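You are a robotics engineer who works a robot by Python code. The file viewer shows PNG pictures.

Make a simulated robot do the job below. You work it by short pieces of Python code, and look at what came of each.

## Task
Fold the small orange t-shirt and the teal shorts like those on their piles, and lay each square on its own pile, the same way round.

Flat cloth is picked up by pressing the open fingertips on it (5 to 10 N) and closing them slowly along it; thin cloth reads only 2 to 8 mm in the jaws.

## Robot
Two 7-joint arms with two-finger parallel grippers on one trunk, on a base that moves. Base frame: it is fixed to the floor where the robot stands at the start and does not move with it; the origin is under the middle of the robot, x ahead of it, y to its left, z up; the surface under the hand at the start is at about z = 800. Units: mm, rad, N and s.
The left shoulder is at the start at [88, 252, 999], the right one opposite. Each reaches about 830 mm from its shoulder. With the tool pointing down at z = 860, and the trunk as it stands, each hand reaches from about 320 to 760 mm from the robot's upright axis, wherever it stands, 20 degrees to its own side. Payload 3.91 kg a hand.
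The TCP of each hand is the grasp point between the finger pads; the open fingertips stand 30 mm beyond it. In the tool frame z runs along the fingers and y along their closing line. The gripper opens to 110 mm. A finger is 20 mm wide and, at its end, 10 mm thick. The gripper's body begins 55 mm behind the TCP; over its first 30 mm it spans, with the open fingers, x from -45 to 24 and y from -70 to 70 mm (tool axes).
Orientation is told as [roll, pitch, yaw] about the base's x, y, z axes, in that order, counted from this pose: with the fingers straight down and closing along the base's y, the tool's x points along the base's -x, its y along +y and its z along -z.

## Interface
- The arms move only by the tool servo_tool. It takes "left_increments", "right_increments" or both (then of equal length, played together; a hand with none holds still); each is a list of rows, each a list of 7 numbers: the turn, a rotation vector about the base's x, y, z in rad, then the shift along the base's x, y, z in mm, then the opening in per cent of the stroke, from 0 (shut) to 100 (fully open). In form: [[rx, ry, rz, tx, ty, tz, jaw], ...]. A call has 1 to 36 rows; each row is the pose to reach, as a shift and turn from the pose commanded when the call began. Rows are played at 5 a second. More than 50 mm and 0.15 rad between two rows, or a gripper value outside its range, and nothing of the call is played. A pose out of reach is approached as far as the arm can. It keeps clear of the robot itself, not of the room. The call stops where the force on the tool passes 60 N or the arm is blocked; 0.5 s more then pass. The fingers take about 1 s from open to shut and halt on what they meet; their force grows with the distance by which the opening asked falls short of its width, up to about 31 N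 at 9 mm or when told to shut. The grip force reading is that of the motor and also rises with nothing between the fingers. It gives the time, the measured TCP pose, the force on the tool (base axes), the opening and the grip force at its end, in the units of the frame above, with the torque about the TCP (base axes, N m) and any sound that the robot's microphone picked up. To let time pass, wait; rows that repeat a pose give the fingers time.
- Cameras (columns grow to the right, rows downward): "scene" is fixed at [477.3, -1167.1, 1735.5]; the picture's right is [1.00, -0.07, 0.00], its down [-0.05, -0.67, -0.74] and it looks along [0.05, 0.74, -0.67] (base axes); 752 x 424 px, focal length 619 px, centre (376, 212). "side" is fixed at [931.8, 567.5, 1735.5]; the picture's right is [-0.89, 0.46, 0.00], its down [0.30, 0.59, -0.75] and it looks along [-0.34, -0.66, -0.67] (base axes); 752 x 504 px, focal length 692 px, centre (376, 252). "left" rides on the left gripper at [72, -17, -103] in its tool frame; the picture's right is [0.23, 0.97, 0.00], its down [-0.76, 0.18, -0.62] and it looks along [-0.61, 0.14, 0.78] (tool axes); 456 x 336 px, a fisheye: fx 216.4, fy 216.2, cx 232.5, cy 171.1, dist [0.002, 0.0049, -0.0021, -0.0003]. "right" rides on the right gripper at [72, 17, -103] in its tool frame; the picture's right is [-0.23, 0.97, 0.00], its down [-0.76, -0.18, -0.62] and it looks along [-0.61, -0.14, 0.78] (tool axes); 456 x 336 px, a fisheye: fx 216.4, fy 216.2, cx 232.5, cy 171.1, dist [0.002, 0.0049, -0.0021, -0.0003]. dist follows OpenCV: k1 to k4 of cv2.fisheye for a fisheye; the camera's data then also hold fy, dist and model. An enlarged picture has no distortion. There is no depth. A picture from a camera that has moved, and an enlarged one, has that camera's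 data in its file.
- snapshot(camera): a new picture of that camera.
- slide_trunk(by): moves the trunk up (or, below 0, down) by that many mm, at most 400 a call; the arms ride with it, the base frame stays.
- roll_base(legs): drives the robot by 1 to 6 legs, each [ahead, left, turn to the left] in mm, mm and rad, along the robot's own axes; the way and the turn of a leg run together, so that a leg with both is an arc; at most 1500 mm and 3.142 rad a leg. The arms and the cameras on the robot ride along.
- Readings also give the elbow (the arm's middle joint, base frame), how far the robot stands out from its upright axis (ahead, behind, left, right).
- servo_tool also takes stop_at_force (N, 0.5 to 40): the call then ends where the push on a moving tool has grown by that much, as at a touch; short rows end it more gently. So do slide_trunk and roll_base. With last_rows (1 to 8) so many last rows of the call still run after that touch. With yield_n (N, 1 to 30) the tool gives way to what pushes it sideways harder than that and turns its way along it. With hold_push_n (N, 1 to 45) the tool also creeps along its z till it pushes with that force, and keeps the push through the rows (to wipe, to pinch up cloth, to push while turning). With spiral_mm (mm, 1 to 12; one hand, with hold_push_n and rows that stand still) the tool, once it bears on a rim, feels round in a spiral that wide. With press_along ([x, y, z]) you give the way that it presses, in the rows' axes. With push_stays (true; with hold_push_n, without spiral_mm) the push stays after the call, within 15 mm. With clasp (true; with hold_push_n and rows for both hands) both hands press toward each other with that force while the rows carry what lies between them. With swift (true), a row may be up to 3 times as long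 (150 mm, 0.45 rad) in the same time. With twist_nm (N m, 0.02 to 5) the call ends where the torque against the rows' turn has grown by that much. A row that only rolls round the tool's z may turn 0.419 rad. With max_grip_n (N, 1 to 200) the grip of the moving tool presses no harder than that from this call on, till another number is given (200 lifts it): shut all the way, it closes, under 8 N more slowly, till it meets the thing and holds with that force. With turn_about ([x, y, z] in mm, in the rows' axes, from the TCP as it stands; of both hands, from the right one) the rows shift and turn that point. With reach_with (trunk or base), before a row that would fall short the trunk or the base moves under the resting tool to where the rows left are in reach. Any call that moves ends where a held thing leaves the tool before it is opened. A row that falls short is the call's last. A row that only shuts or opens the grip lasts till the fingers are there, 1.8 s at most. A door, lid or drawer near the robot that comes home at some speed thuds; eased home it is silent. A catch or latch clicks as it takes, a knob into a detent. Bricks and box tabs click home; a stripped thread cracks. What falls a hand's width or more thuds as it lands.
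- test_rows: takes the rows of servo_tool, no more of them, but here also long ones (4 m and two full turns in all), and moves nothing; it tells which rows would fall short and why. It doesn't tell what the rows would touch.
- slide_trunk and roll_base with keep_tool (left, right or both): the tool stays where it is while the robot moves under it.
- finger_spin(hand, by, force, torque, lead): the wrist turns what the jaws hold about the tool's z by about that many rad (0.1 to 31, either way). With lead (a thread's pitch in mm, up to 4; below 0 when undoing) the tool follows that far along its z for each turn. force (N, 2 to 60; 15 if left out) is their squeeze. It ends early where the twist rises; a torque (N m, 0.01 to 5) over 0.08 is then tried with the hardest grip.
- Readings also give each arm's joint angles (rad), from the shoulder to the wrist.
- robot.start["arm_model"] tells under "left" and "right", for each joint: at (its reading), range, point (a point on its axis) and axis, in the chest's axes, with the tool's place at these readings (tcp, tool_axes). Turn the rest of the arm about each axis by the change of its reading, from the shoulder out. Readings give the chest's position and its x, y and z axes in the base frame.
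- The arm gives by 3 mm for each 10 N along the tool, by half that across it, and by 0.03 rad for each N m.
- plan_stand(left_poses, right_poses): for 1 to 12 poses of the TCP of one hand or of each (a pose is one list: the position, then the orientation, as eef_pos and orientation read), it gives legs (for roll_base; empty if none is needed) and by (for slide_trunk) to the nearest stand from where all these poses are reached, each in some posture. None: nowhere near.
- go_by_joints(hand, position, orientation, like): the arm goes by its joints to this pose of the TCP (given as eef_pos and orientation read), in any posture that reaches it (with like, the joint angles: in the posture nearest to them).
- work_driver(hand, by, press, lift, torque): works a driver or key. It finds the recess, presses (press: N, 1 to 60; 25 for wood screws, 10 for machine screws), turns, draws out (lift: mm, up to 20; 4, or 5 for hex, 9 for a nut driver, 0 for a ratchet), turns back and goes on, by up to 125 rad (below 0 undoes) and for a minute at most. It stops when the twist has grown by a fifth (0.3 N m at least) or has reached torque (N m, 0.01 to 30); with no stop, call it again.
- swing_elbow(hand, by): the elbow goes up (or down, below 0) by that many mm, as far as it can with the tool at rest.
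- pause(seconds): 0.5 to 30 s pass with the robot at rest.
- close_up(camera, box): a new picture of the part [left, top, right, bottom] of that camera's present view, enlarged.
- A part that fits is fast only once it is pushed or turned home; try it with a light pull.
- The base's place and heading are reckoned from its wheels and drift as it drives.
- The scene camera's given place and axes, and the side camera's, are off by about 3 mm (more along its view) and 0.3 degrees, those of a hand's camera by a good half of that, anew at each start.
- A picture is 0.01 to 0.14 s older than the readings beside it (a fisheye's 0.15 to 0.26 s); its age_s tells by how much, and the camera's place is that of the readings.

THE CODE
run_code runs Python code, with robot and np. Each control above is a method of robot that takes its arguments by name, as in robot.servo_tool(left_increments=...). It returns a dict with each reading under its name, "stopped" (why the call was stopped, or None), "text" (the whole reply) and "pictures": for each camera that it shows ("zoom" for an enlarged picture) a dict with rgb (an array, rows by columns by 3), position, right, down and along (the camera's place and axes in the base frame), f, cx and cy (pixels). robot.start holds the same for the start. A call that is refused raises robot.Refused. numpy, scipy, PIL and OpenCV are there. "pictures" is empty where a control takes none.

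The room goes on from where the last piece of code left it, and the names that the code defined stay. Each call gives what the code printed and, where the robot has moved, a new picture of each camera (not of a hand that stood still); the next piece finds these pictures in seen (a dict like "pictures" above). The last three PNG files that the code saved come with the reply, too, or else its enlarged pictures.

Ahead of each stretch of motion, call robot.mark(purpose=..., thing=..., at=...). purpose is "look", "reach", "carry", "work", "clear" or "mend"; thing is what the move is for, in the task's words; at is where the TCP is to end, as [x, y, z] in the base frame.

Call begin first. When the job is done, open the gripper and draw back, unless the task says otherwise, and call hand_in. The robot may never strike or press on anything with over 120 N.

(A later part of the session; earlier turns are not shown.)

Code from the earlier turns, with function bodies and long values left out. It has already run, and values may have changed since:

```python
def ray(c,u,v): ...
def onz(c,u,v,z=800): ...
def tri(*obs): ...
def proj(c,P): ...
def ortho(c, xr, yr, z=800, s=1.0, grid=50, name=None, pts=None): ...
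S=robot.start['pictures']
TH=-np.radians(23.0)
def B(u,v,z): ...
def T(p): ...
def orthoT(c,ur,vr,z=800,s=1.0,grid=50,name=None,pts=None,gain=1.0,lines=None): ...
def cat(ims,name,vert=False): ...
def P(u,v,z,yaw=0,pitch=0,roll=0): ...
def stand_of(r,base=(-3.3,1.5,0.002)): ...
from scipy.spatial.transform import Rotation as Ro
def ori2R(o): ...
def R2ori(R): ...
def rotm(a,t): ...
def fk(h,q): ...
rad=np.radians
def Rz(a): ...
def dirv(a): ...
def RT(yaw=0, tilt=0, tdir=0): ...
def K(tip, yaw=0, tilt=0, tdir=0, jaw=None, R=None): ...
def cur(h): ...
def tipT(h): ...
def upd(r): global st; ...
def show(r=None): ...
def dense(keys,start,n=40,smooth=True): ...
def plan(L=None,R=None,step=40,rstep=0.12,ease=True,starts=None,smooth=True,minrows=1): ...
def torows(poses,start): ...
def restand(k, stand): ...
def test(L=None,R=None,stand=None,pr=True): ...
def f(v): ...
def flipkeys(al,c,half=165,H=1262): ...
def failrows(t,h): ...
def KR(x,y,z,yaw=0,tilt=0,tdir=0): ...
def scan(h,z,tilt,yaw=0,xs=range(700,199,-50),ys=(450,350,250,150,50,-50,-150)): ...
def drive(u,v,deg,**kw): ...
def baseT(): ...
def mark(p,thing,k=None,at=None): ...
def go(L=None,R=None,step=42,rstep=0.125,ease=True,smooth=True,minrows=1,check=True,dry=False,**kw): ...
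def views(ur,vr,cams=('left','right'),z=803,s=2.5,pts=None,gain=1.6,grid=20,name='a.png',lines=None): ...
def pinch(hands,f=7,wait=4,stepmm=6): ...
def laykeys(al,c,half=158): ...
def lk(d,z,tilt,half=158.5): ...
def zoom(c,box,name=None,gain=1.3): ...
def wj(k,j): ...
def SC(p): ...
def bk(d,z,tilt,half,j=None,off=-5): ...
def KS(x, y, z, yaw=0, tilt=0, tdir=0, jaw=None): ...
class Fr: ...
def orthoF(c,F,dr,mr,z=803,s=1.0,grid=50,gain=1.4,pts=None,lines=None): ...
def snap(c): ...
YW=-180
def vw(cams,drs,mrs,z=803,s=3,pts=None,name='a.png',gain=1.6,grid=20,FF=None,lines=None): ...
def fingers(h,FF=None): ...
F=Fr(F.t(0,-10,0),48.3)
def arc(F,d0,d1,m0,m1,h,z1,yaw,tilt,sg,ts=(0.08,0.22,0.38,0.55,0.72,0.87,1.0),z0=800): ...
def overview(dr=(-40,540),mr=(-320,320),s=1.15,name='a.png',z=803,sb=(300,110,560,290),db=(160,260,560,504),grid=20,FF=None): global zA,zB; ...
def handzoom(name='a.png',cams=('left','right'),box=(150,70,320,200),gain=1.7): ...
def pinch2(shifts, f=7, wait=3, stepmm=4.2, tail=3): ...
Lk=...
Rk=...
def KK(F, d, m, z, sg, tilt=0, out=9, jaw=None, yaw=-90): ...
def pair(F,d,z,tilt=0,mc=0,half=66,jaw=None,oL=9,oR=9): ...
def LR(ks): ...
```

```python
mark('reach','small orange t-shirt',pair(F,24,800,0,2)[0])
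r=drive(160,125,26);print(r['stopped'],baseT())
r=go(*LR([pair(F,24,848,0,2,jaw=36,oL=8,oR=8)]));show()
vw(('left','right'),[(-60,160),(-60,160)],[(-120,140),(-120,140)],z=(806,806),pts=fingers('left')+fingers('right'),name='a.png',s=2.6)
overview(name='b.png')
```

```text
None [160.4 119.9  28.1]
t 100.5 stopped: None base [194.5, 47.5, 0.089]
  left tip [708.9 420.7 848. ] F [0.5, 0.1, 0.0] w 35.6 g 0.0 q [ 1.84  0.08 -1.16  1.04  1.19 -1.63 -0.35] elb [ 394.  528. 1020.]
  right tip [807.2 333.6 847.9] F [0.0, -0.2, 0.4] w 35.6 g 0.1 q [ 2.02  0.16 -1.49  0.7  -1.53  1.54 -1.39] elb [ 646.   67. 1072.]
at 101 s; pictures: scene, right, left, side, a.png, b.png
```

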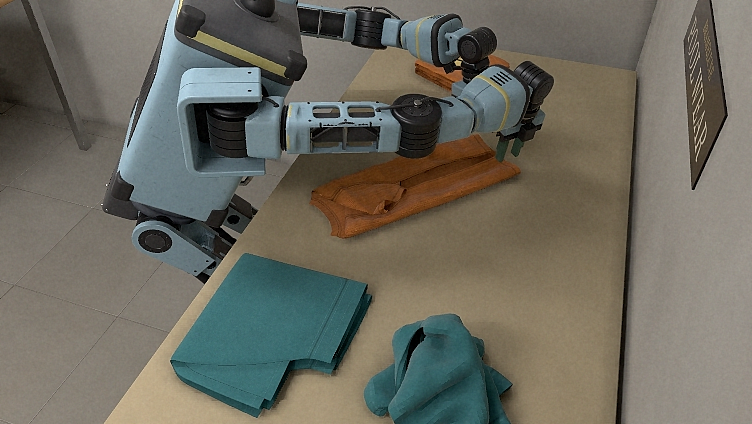

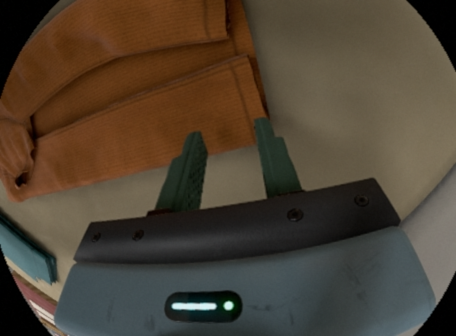

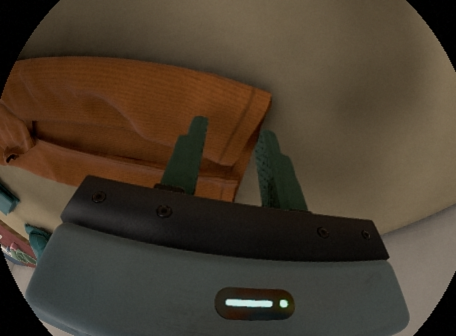

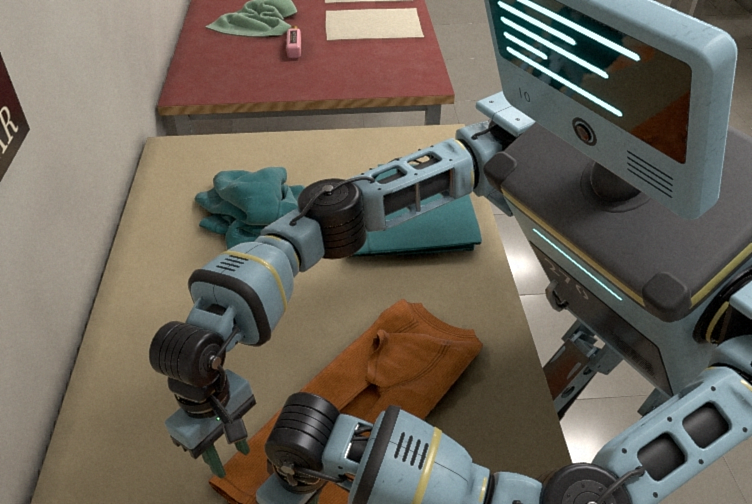

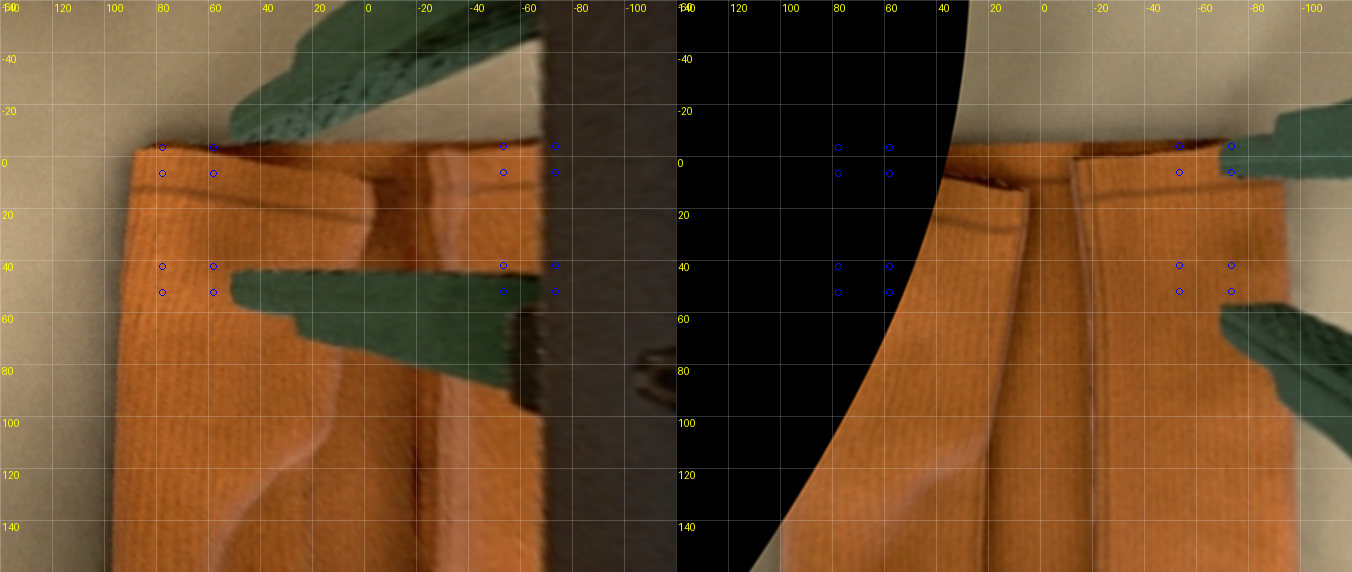

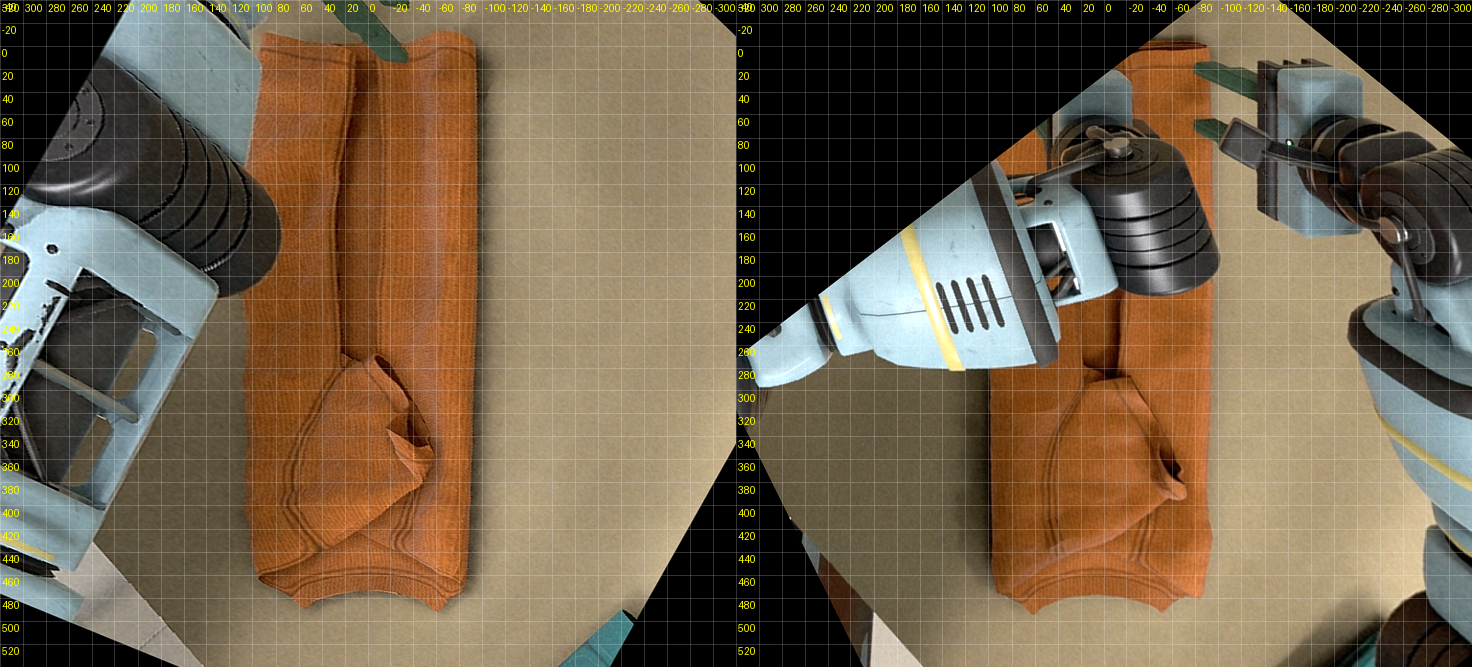

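```python
r=go(*LR([pair(F,26,825,0,0,63,oL=8,oR=8),pair(F,26,805,0,0,63,oL=8,oR=8)]),step=22)
r=pinch(['left','right'],8,wait=3,stepmm=9);show();handzoom(box=(130,40,340,190),gain=1.6)
```

```text
t 108.8 stopped: None base [194.5, 47.5, 0.089]
  left tip [712.  416.9 802.4] F [0.7, 0.2, 6.9] w 2.5 g 17.1 q [ 1.77  0.05 -1.18  0.98  1.14 -1.56 -0.38] elb [392. 517. 998.]
  right tip [805.4 333.7 802.7] F [0.3, -1.2, 8.4] w 8.3 g 3.4 q [ 1.96  0.15 -1.51  0.68 -1.56  1.46 -1.41] elb [ 642.   69. 1049.]
at 109 s; pictures: scene, right, left, side, a.png
```

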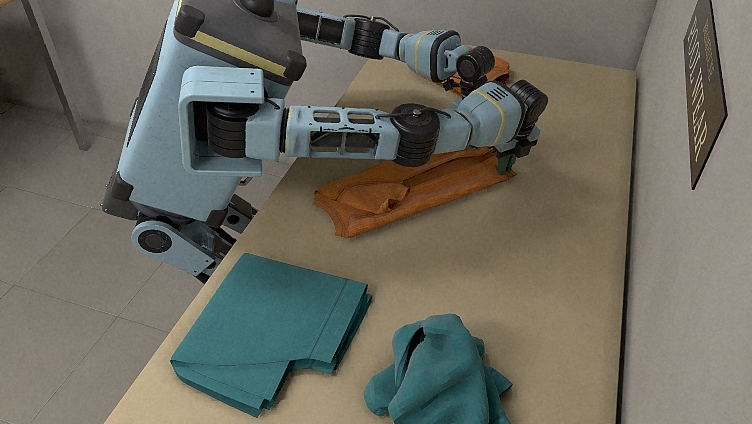

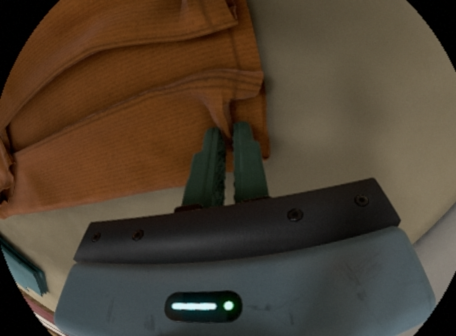

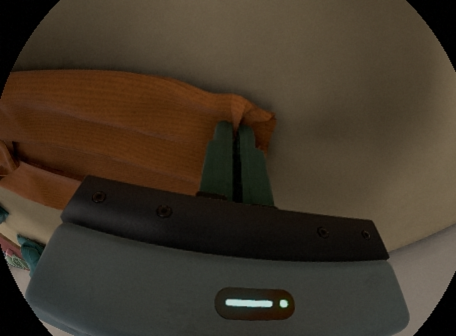

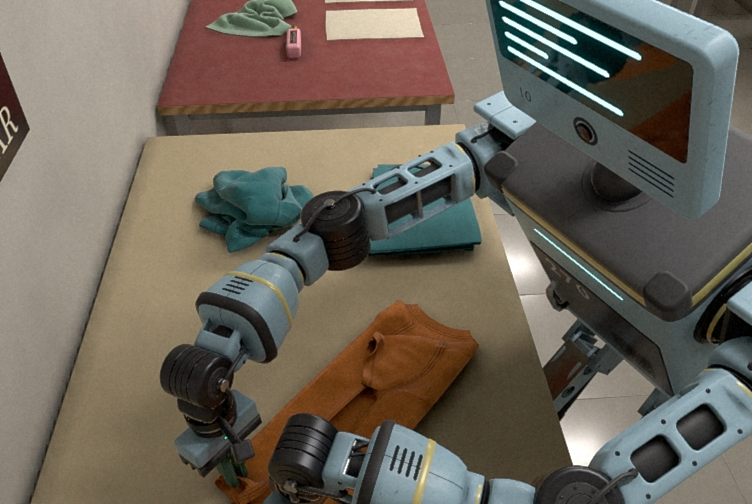

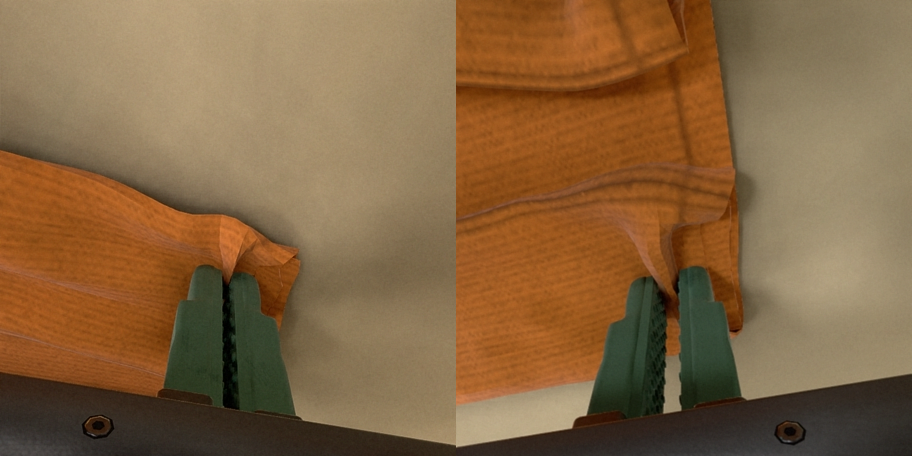

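```python
def pr(d,z,t=0,mc=0,half=63,jaw=None): return pair(F,d,z,t,mc,half,jaw,8,8)
mark('work','small orange t-shirt',pr(435,820,30)[0])
r=go(*LR([pr(26,806),pr(34,850,2),pr(62,905,5)]),step=18);show();overview()
handzoom('b.png',box=(100,20,360,200),gain=1.6)
```

```text
t 111.1 stopped: None base [194.5, 47.5, 0.089]
  left tip [687.2 389.9 900.6] F [0.3, 0.4, -0.5] w 2.5 g 16.9 q [ 1.86  0.1  -1.12  1.29  1.15 -1.74 -0.16] elb [ 391.  536. 1028.]
  right tip [781.4 305.7 900.5] F [-0.1, 0.0, -0.2] w 3.2 g 24.1 q [ 2.08  0.41 -1.45  1.18 -1.54  1.53 -1.16] elb [ 671.  -11. 1091.]
at 111 s; pictures: scene, right, left, side, a.png, b.png
```

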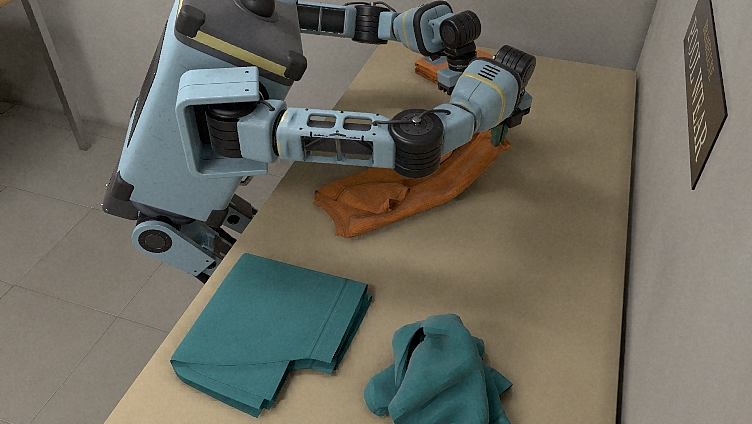

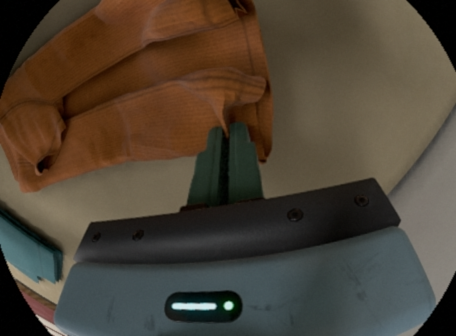

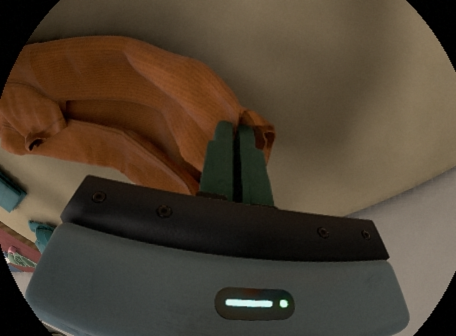

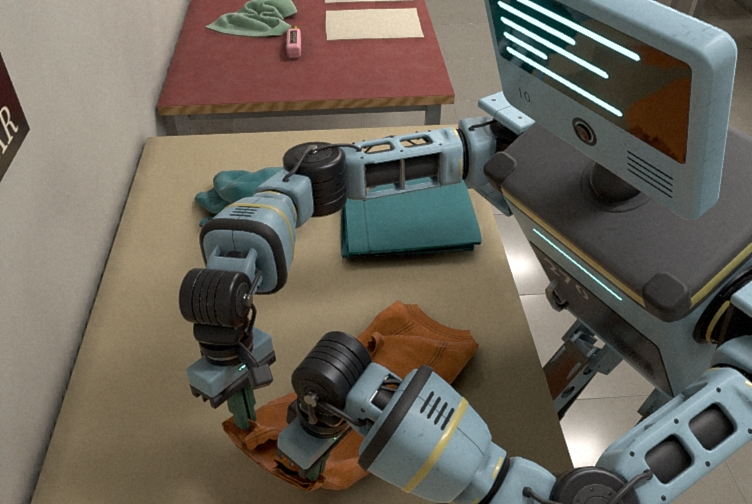

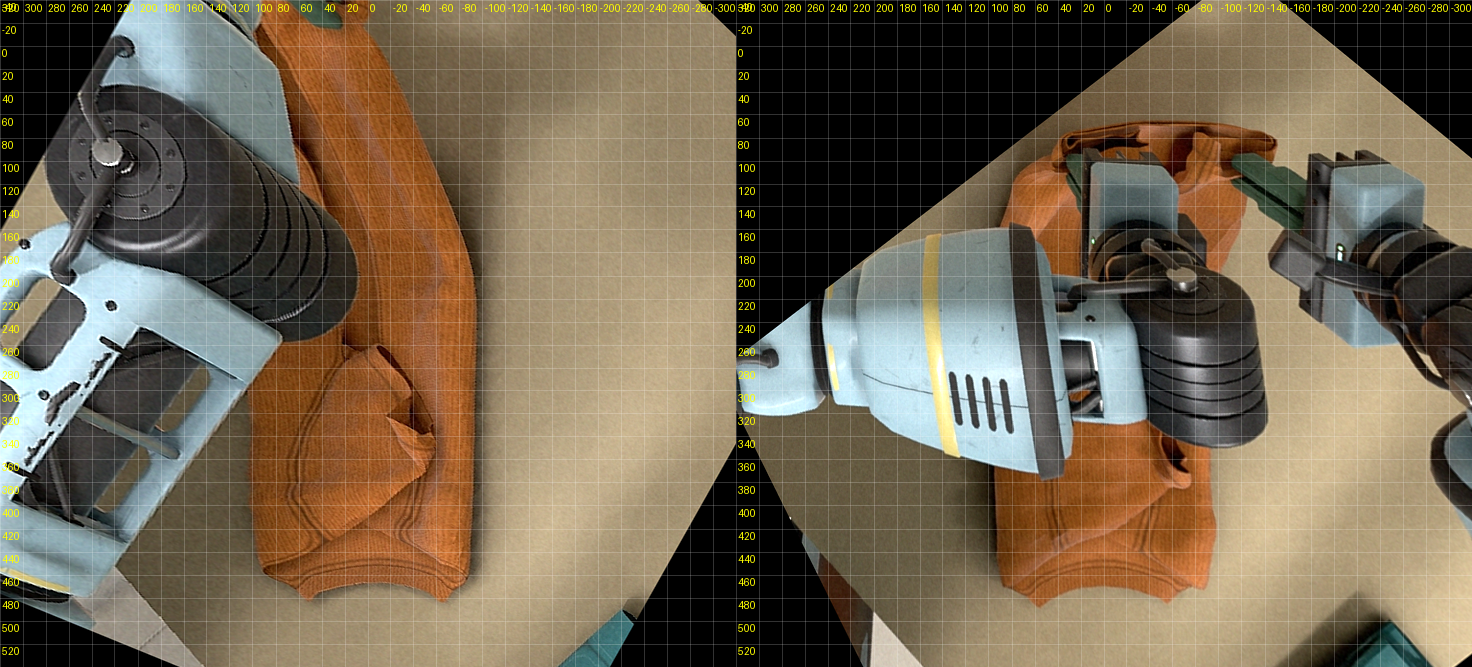

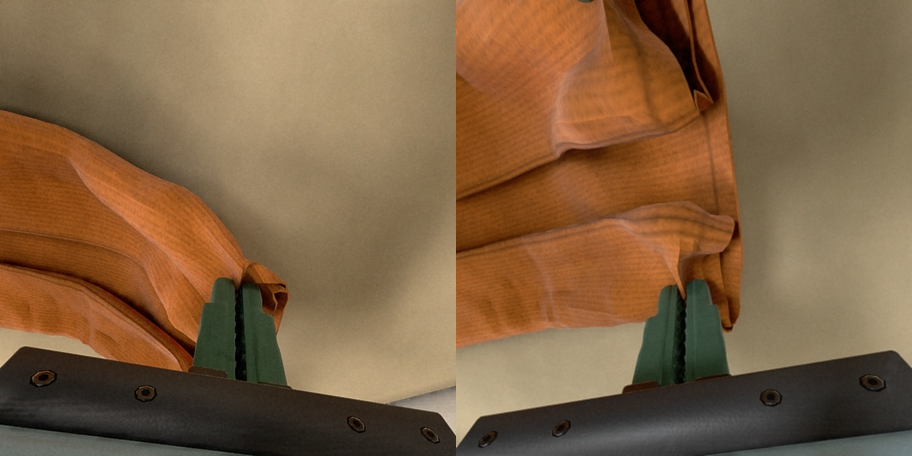

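```python
r=go(*LR([pr(100,945,8),pr(150,972,12)]),step=28)
b=baseT();nb=np.array([b[0],b[1],0])-F.a*165
r=drive(nb[0],nb[1],b[2]);print(r['stopped'],baseT(),F.f(tipT('left')),F.f(tipT('right')))
r=go(*LR([pr(365,945,22),pr(408,890,30),pr(422,850,34)]),step=26);show();overview()
handzoom('b.png',box=(100,20,360,200),gain=1.6)
```

```text
None [53.  -1.3 27.9] [311.5  62.1 972.4] [311.  -63.5 972.1]
t 117.3 stopped: None base [47.9, -22.1, 0.086]
  left tip [448.1 121.1 849.3] F [0.3, 0.1, 0.0] w 2.5 g 16.3 q [ 2.1  -0.11 -1.77  1.96  1.01 -1.73  0.81] elb [ 317.  352. 1090.]
  right tip [541.8  37.7 849.4] F [-0.2, 0.2, -0.5] w 3.2 g 23.6 q [ 1.78  1.18 -1.47  2.42 -2.2   1.06 -0.61] elb [ 505. -381. 1049.]
at 119 s; pictures: scene, right, left, side, a.png, b.png
```

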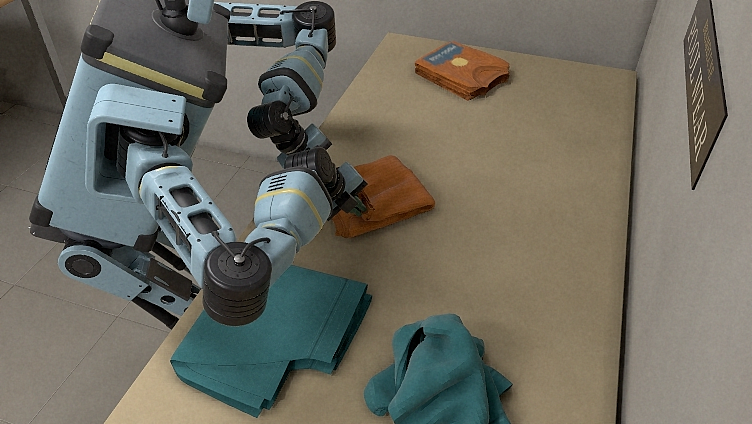

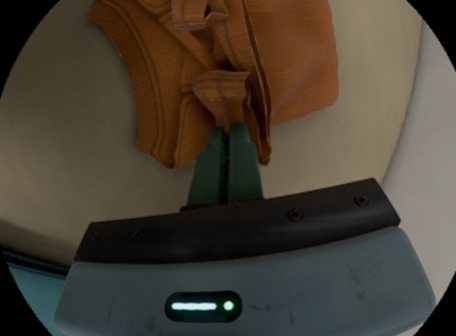

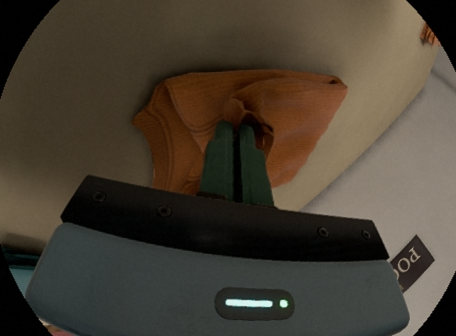

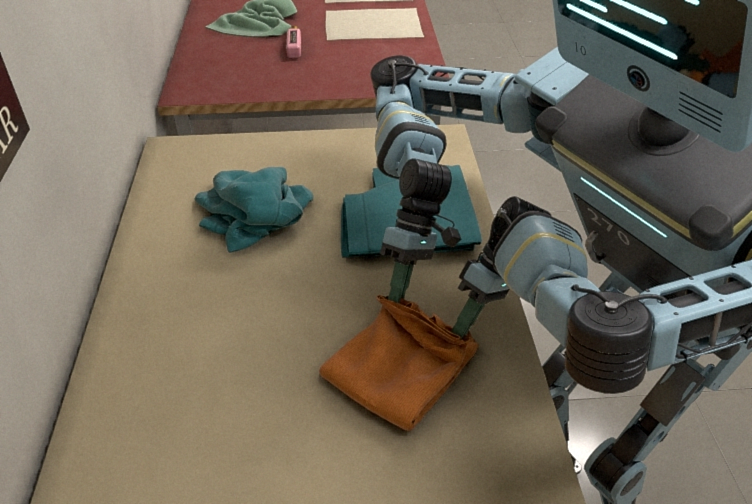

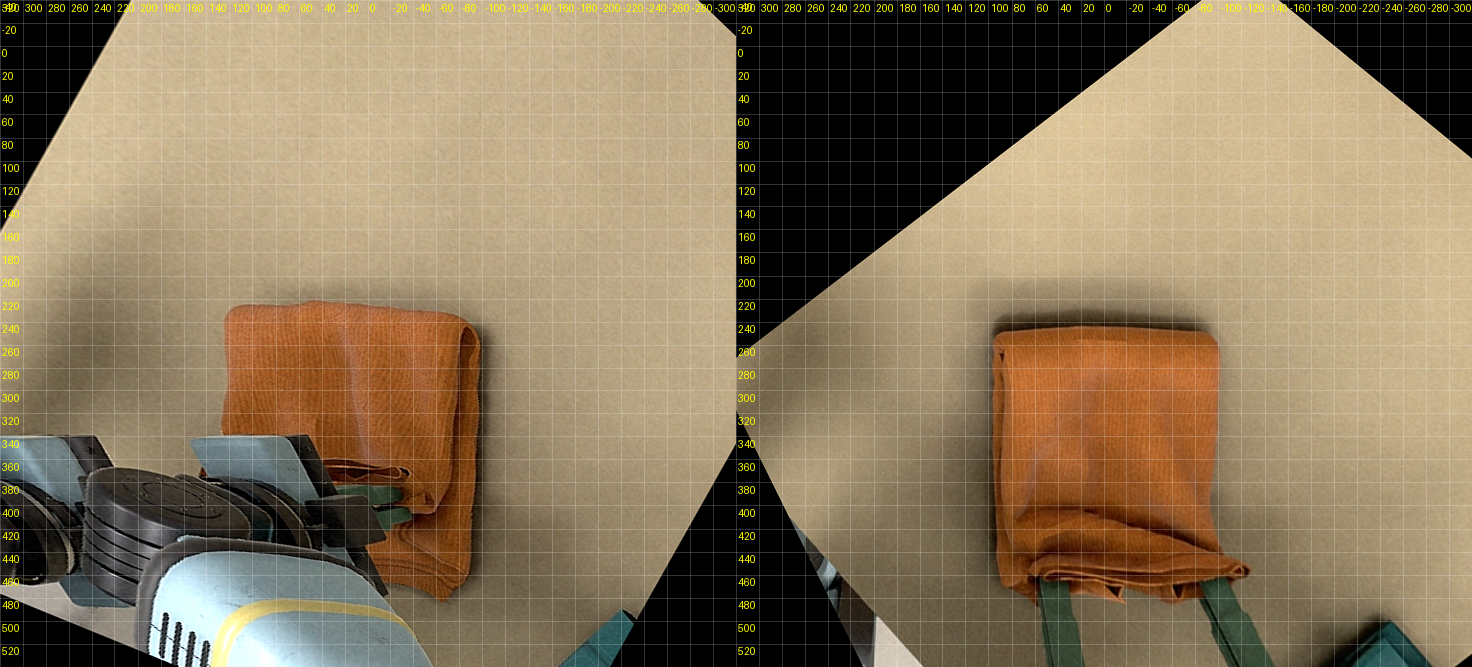

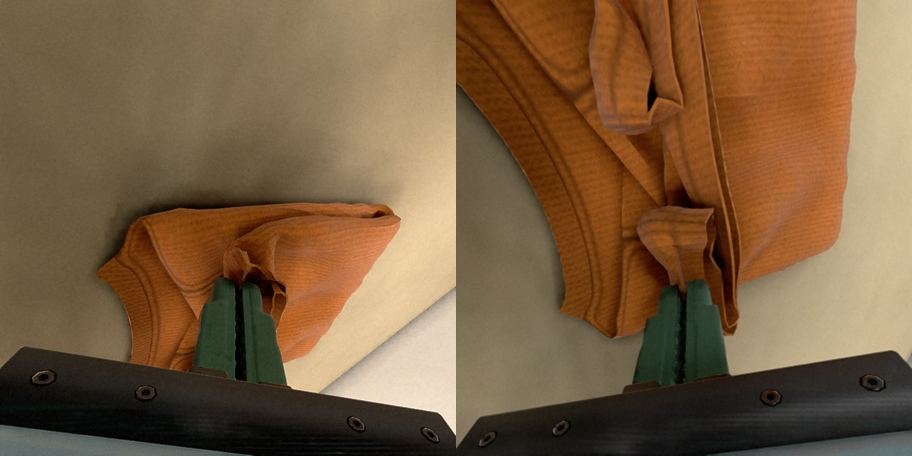

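```python
r=go(*LR([pr(436,832,38,2),pr(444,822,40,2)]),step=14)
mark('clear','small orange t-shirt',pr(490,870,25)[0])
r=go(*LR([pr(446,826,40,2,jaw=24)]),minrows=2)
r=go(*LR([pr(470,836,38,2),pr(485,880,20,2,jaw=20)]),step=24);show();overview()
handzoom('b.png',box=(150,10,400,200),gain=1.6)
```

```text
TEST 6 right hand would fall short: row 1, 2, 3, 4, 5, 6 (row 1: joint 4 at its end (1 is at the shoulder); short by 9.0 mm and 0.017 rad; another posture of the arm reaches the last pose; with reach_with the robot looks for a place from which the rows are in reach)
Traceback (most recent call last):
  File "code47", line 5, in <module>
    r=go(*LR([pr(470,836,38,2),pr(485,880,20,2,jaw=20)]),step=24);show();overview()
  File "code9", line 23, in go
    raise RuntimeError('rows fall short')
RuntimeError: rows fall short
at 122 s; pictures: scene, right, left, side
```

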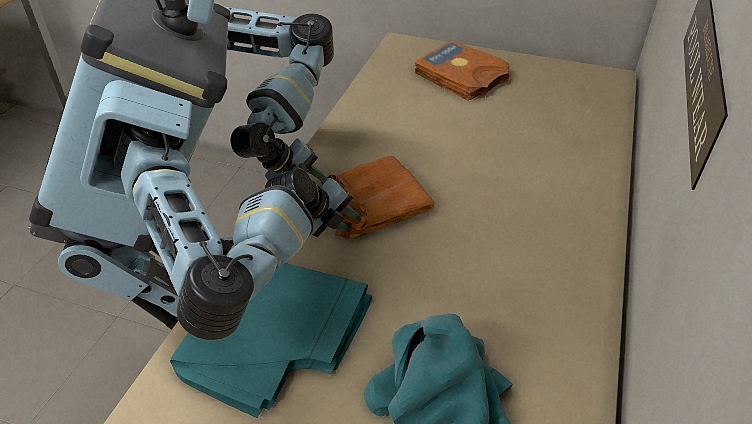

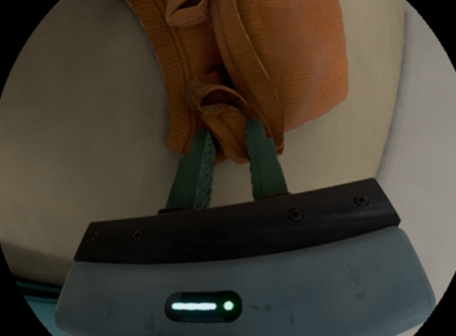

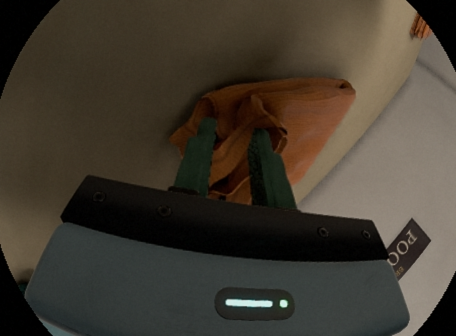

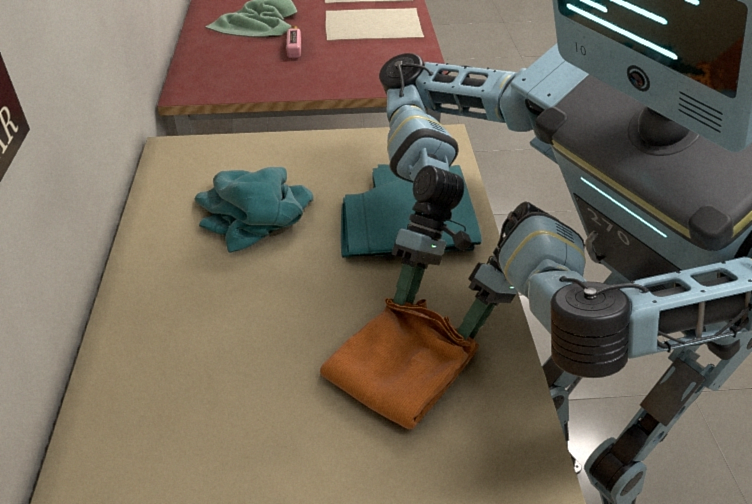

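```python
show()
r=go(*LR([pr(462,836,30,2),pr(478,856,20,2),pr(470,890,8,2,jaw=20)]),step=24);show();overview()
handzoom('b.png',box=(150,10,400,200),gain=1.6)
```

```text
t 121.5 stopped: None base [47.9, -22.1, 0.086]
  left tip [431.1 103.8 825.8] F [-0.2, 0.2, 0.1] w 24.5 g 0.0 q [ 2.07 -0.22 -1.87  1.96  0.92 -1.82  0.93] elb [ 325.  316. 1075.]
  right tip [526.1  20.5 825.9] F [0.1, 0.3, -0.6] w 24.5 g 0.0 q [ 1.63  1.27 -1.51  2.51 -2.5   0.96 -0.51] elb [ 483. -408. 1039.]
t 123.7 stopped: None base [47.9, -22.0, 0.086]
  left tip [414.9  86.7 890.3] F [0.2, 0.1, 0.2] w 21.6 g 0.1 q [ 2.03  0.   -1.48  1.95  1.34 -1.66  0.7 ] elb [ 305.  386. 1074.]
  right tip [508.3   2.5 890.2] F [0.1, -0.3, -0.2] w 20.2 g 0.1 q [ 2.    1.07 -1.42  2.31 -1.57  1.46 -0.7 ] elb [ 529. -347. 1081.]
at 124 s; pictures: scene, right, left, side, a.png, b.png
```

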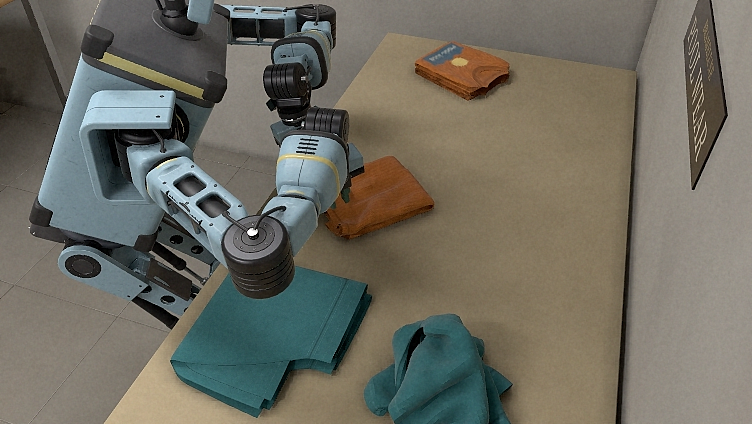

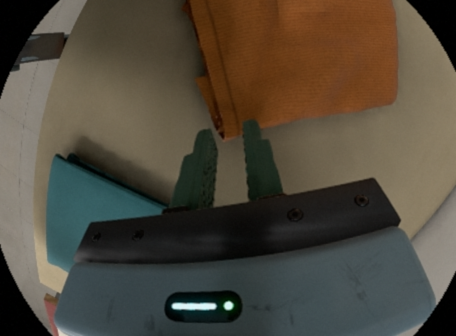

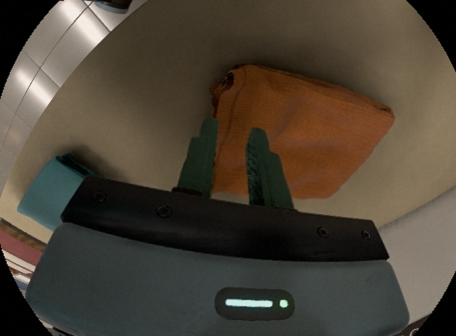

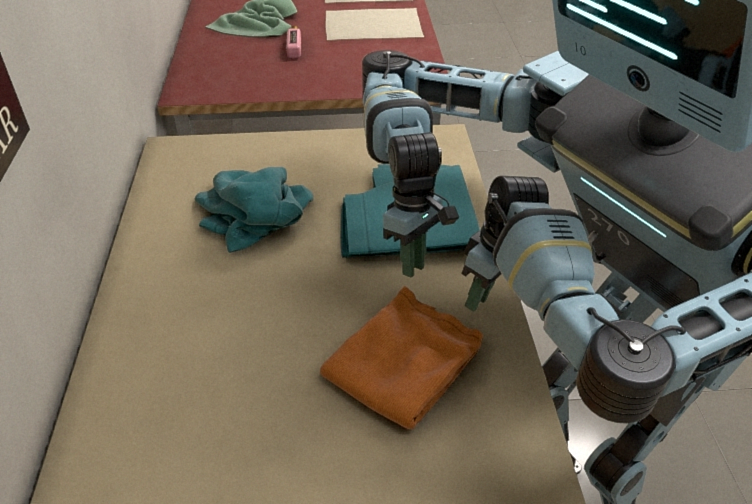

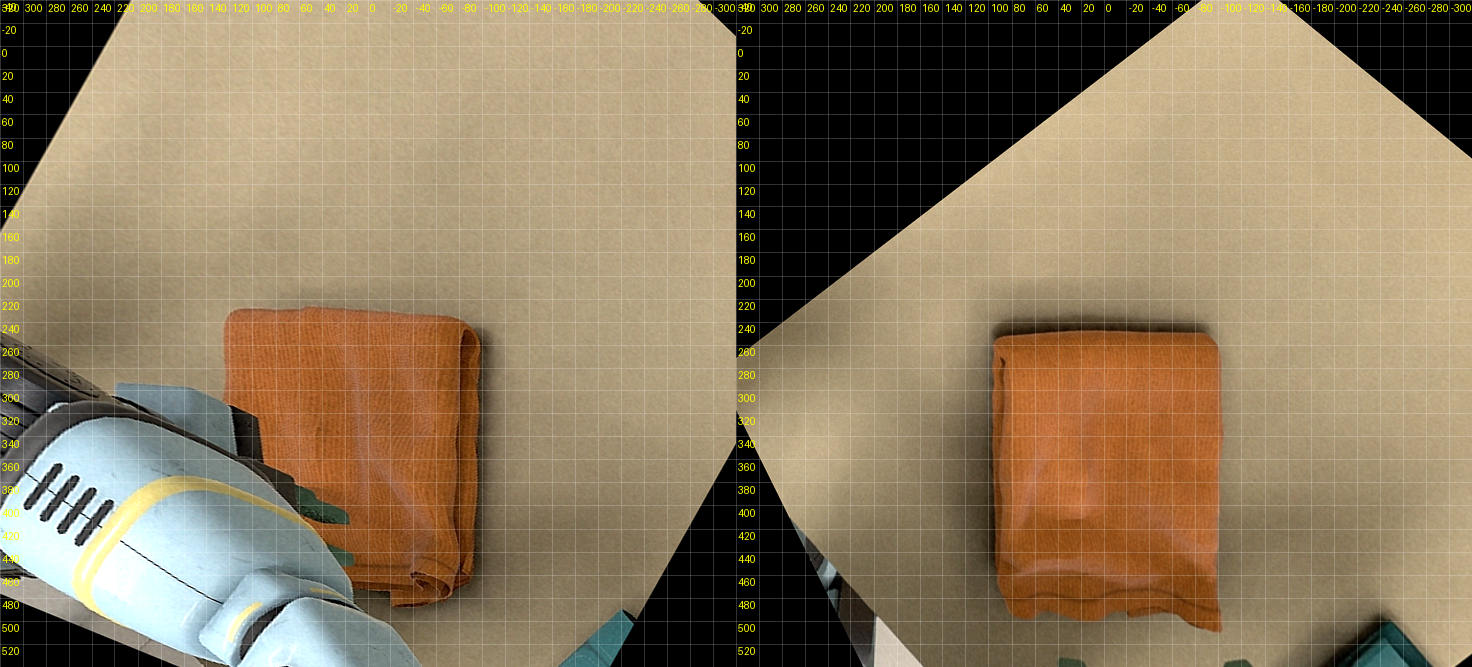

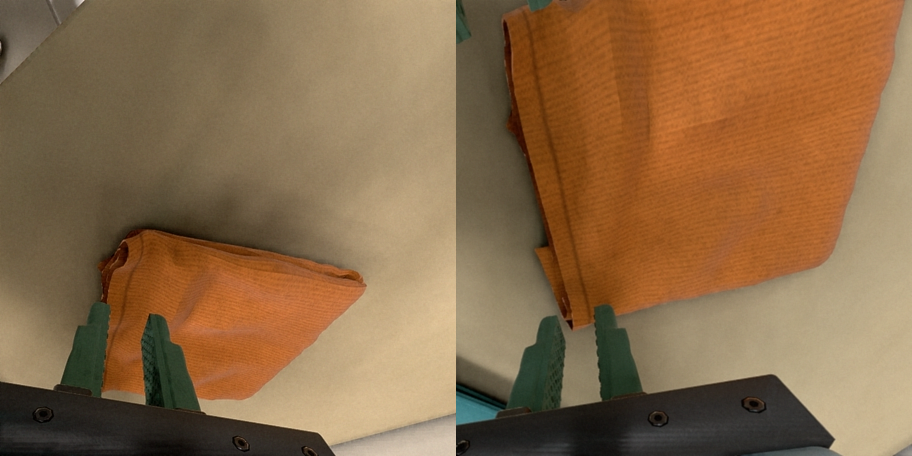

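```python
za=zoom('side',(520,280,752,504),'a.png');zb=zoom('scene',(20,190,280,370),'b.png')
cat([np.clip(zoom('left',(0,0,200,200))['rgb']*1.5,0,255).astype(np.uint8),np.clip(zoom('right',(0,0,200,200))['rgb']*1.5,0,255).astype(np.uint8)],'c.png')
o,d=ray(seen['side'],612,468);b=baseT()
for z in(500,450,400,350,300):
    q=T(o+d*(z-o[2])/d[2])-[b[0],b[1],0];print(z,np.round([q@dirv(b[2]),q@dirv(b[2]+90)]))
```

```text
500 [141. 133.]
450 [109. 118.]
400 [ 77. 102.]
350 [45. 87.]
300 [13. 72.]
at 124 s; pictures: a.png, b.png, c.png
```

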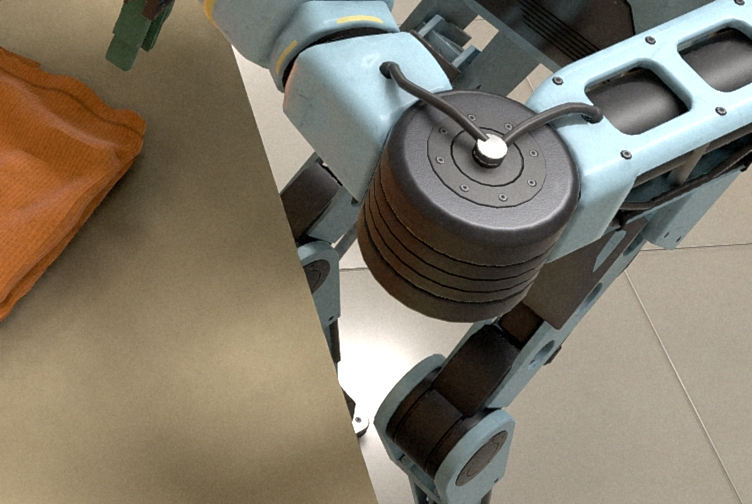

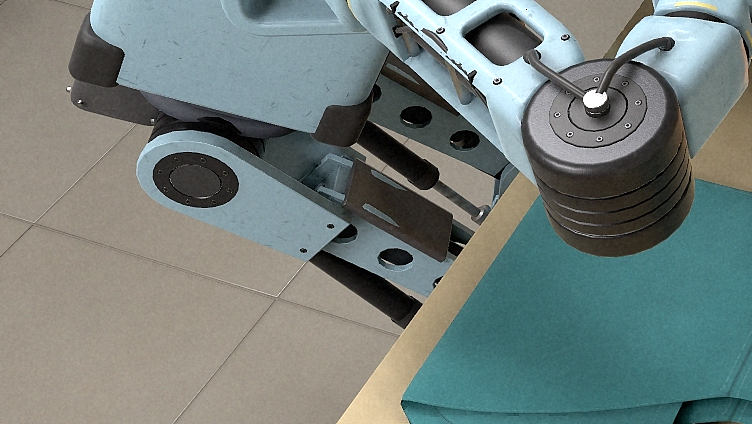

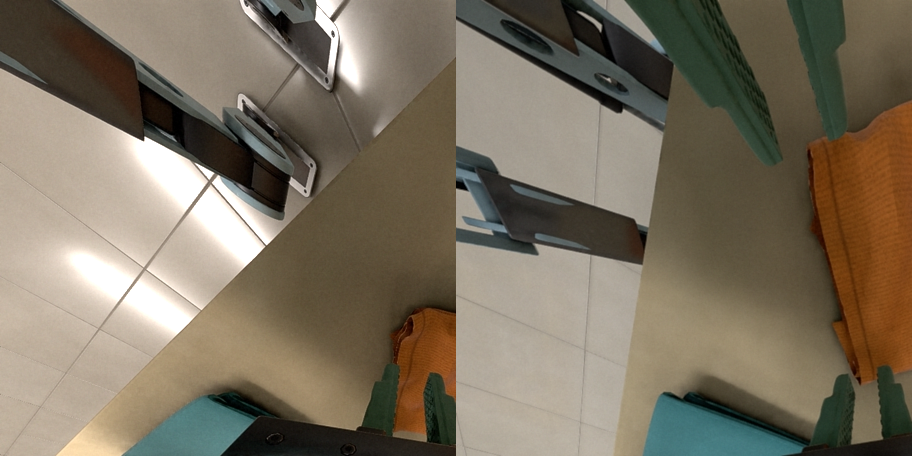

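```python
mark('reach','small orange t-shirt',pr(258,803,-6,2,60)[0])
r=go(*LR([pr(258,858,-6,2,60,jaw=48)]));show()
vw(('left','right'),[(180,400),(180,400)],[(-120,140),(-120,140)],z=(810,810),pts=fingers('left')+fingers('right'),name='a.png',s=2.6)
overview(name='b.png',dr=(180,540),mr=(-180,180),s=2,z=812)
```

```text
t 125.6 stopped: None base [47.9, -22.1, 0.086]
  left tip [557.2 242.1 857.9] F [0.4, 0.1, 0.0] w 46.4 g 0.2 q [ 1.95  0.15 -1.4   1.26  1.51 -1.54 -0.12] elb [ 280.  428. 1051.]
  right tip [647.3 162.4 858.2] F [0.0, 0.0, -0.1] w 46.4 g 0.0 q [ 2.02  0.39 -1.49  1.16 -1.49  1.62 -1.15] elb [ 563. -125. 1072.]
at 126 s; pictures: scene, right, left, side, a.png, b.png
```

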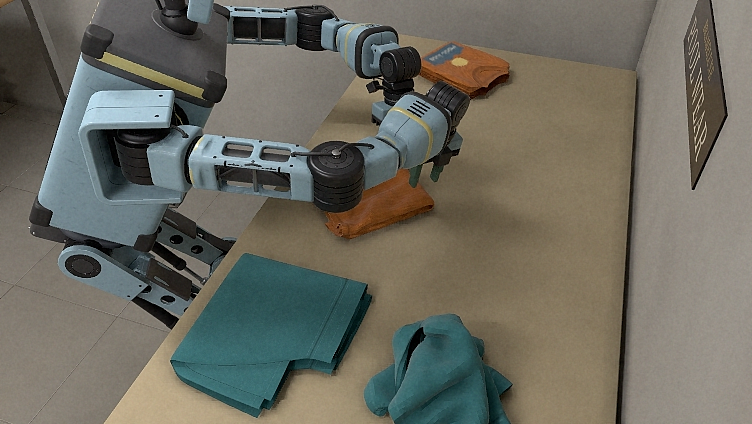

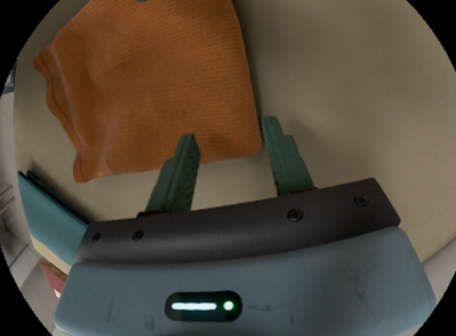

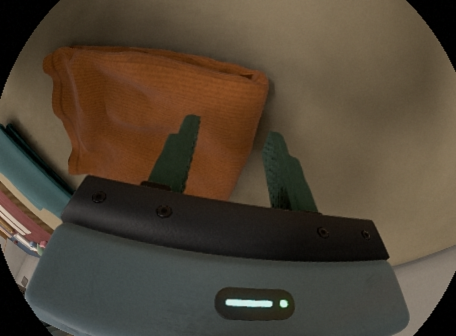

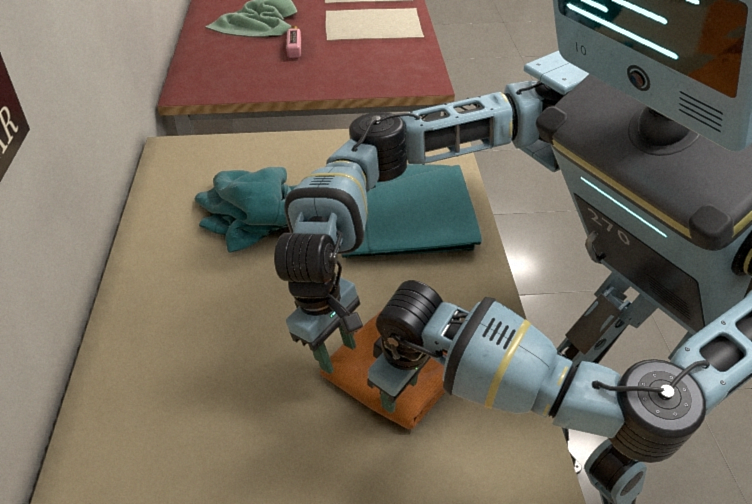

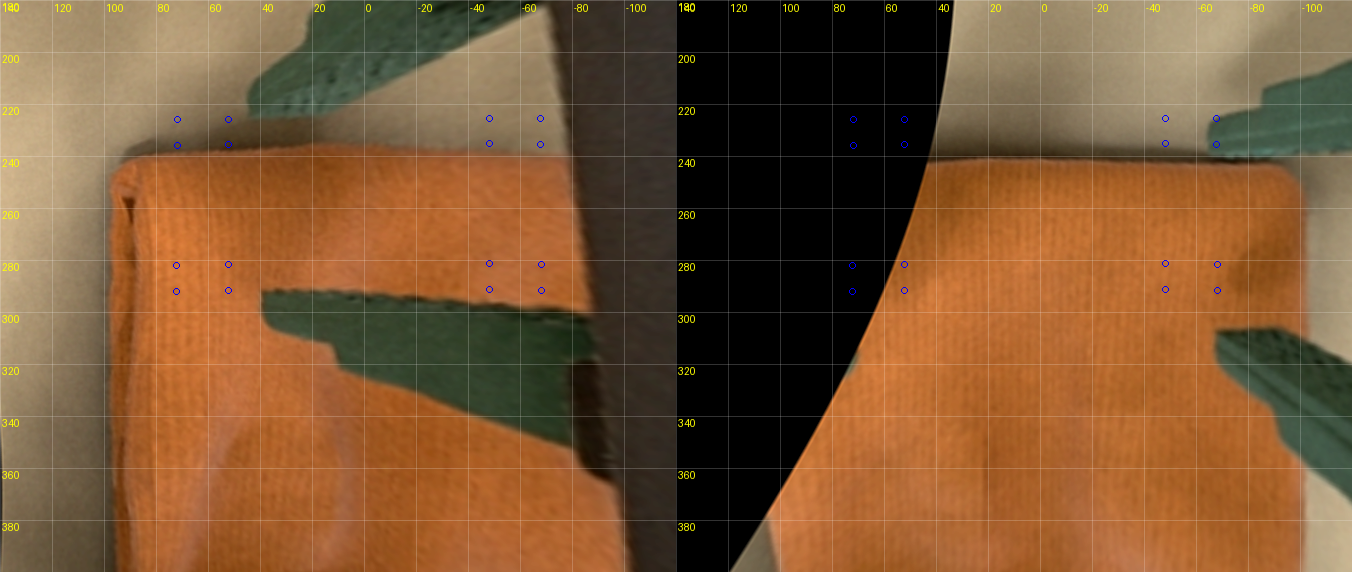

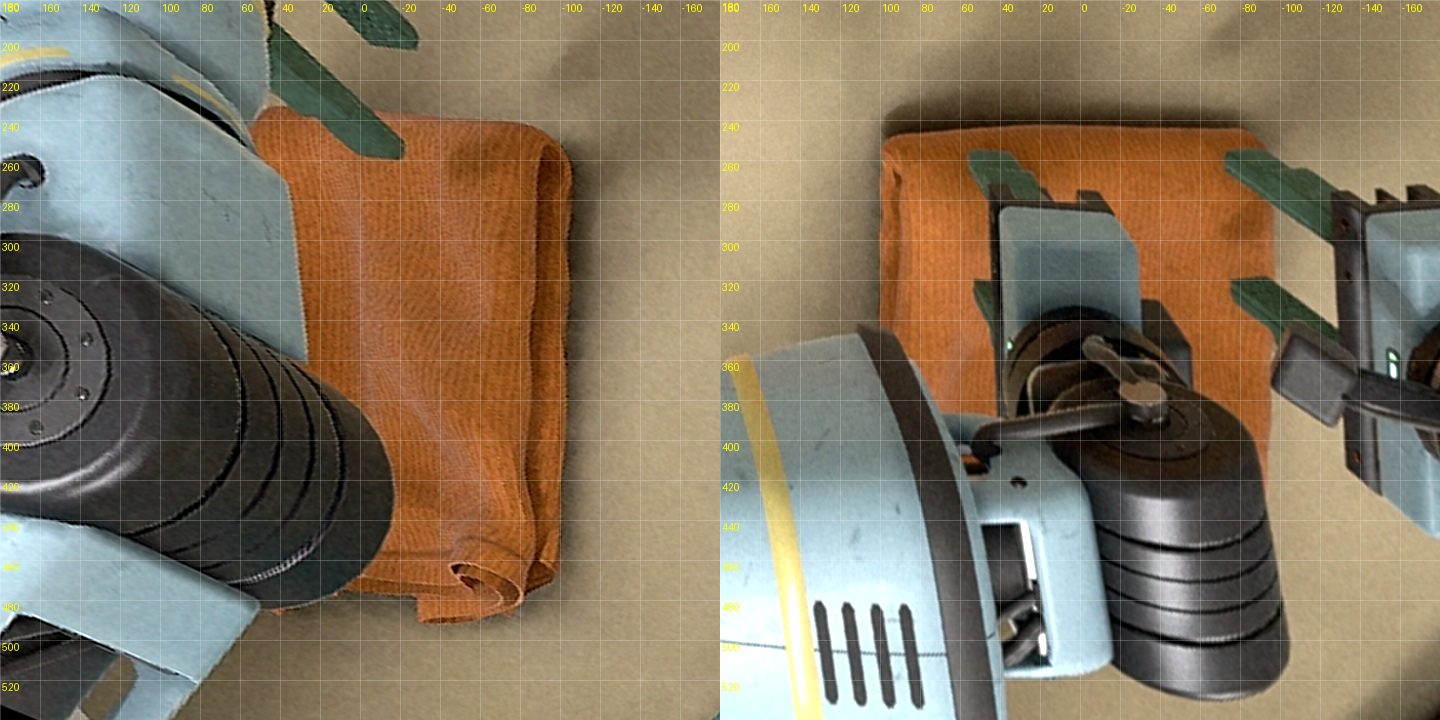

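```python
r=go(*LR([pr(258,830,-6,0,62),(pr(258,807,-6,0,62)[0],pr(260,807,-6,0,62)[1])]),step=22)
r=pinch(['left','right'],8,wait=4,stepmm=10);show();handzoom('a.png',box=(100,30,340,190),gain=1.6)
overview(name='b.png',dr=(180,540),mr=(-180,180),s=2,z=812)
```

```text
t 130.6 stopped: None base [47.9, -22.0, 0.086]
  left tip [558.4 241.  806.8] F [0.2, -1.1, 9.4] w 8.6 g 18.8 q [ 1.87  0.14 -1.43  1.23  1.44 -1.47 -0.14] elb [ 277.  423. 1022.]
  right tip [647.2 159.2 804.1] F [-0.5, 0.7, 8.1] w 7.9 g 28.3 q [ 1.94  0.38 -1.52  1.13 -1.53  1.54 -1.17] elb [ 559. -125. 1045.]
at 133 s; pictures: scene, right, left, side, a.png, b.png
```

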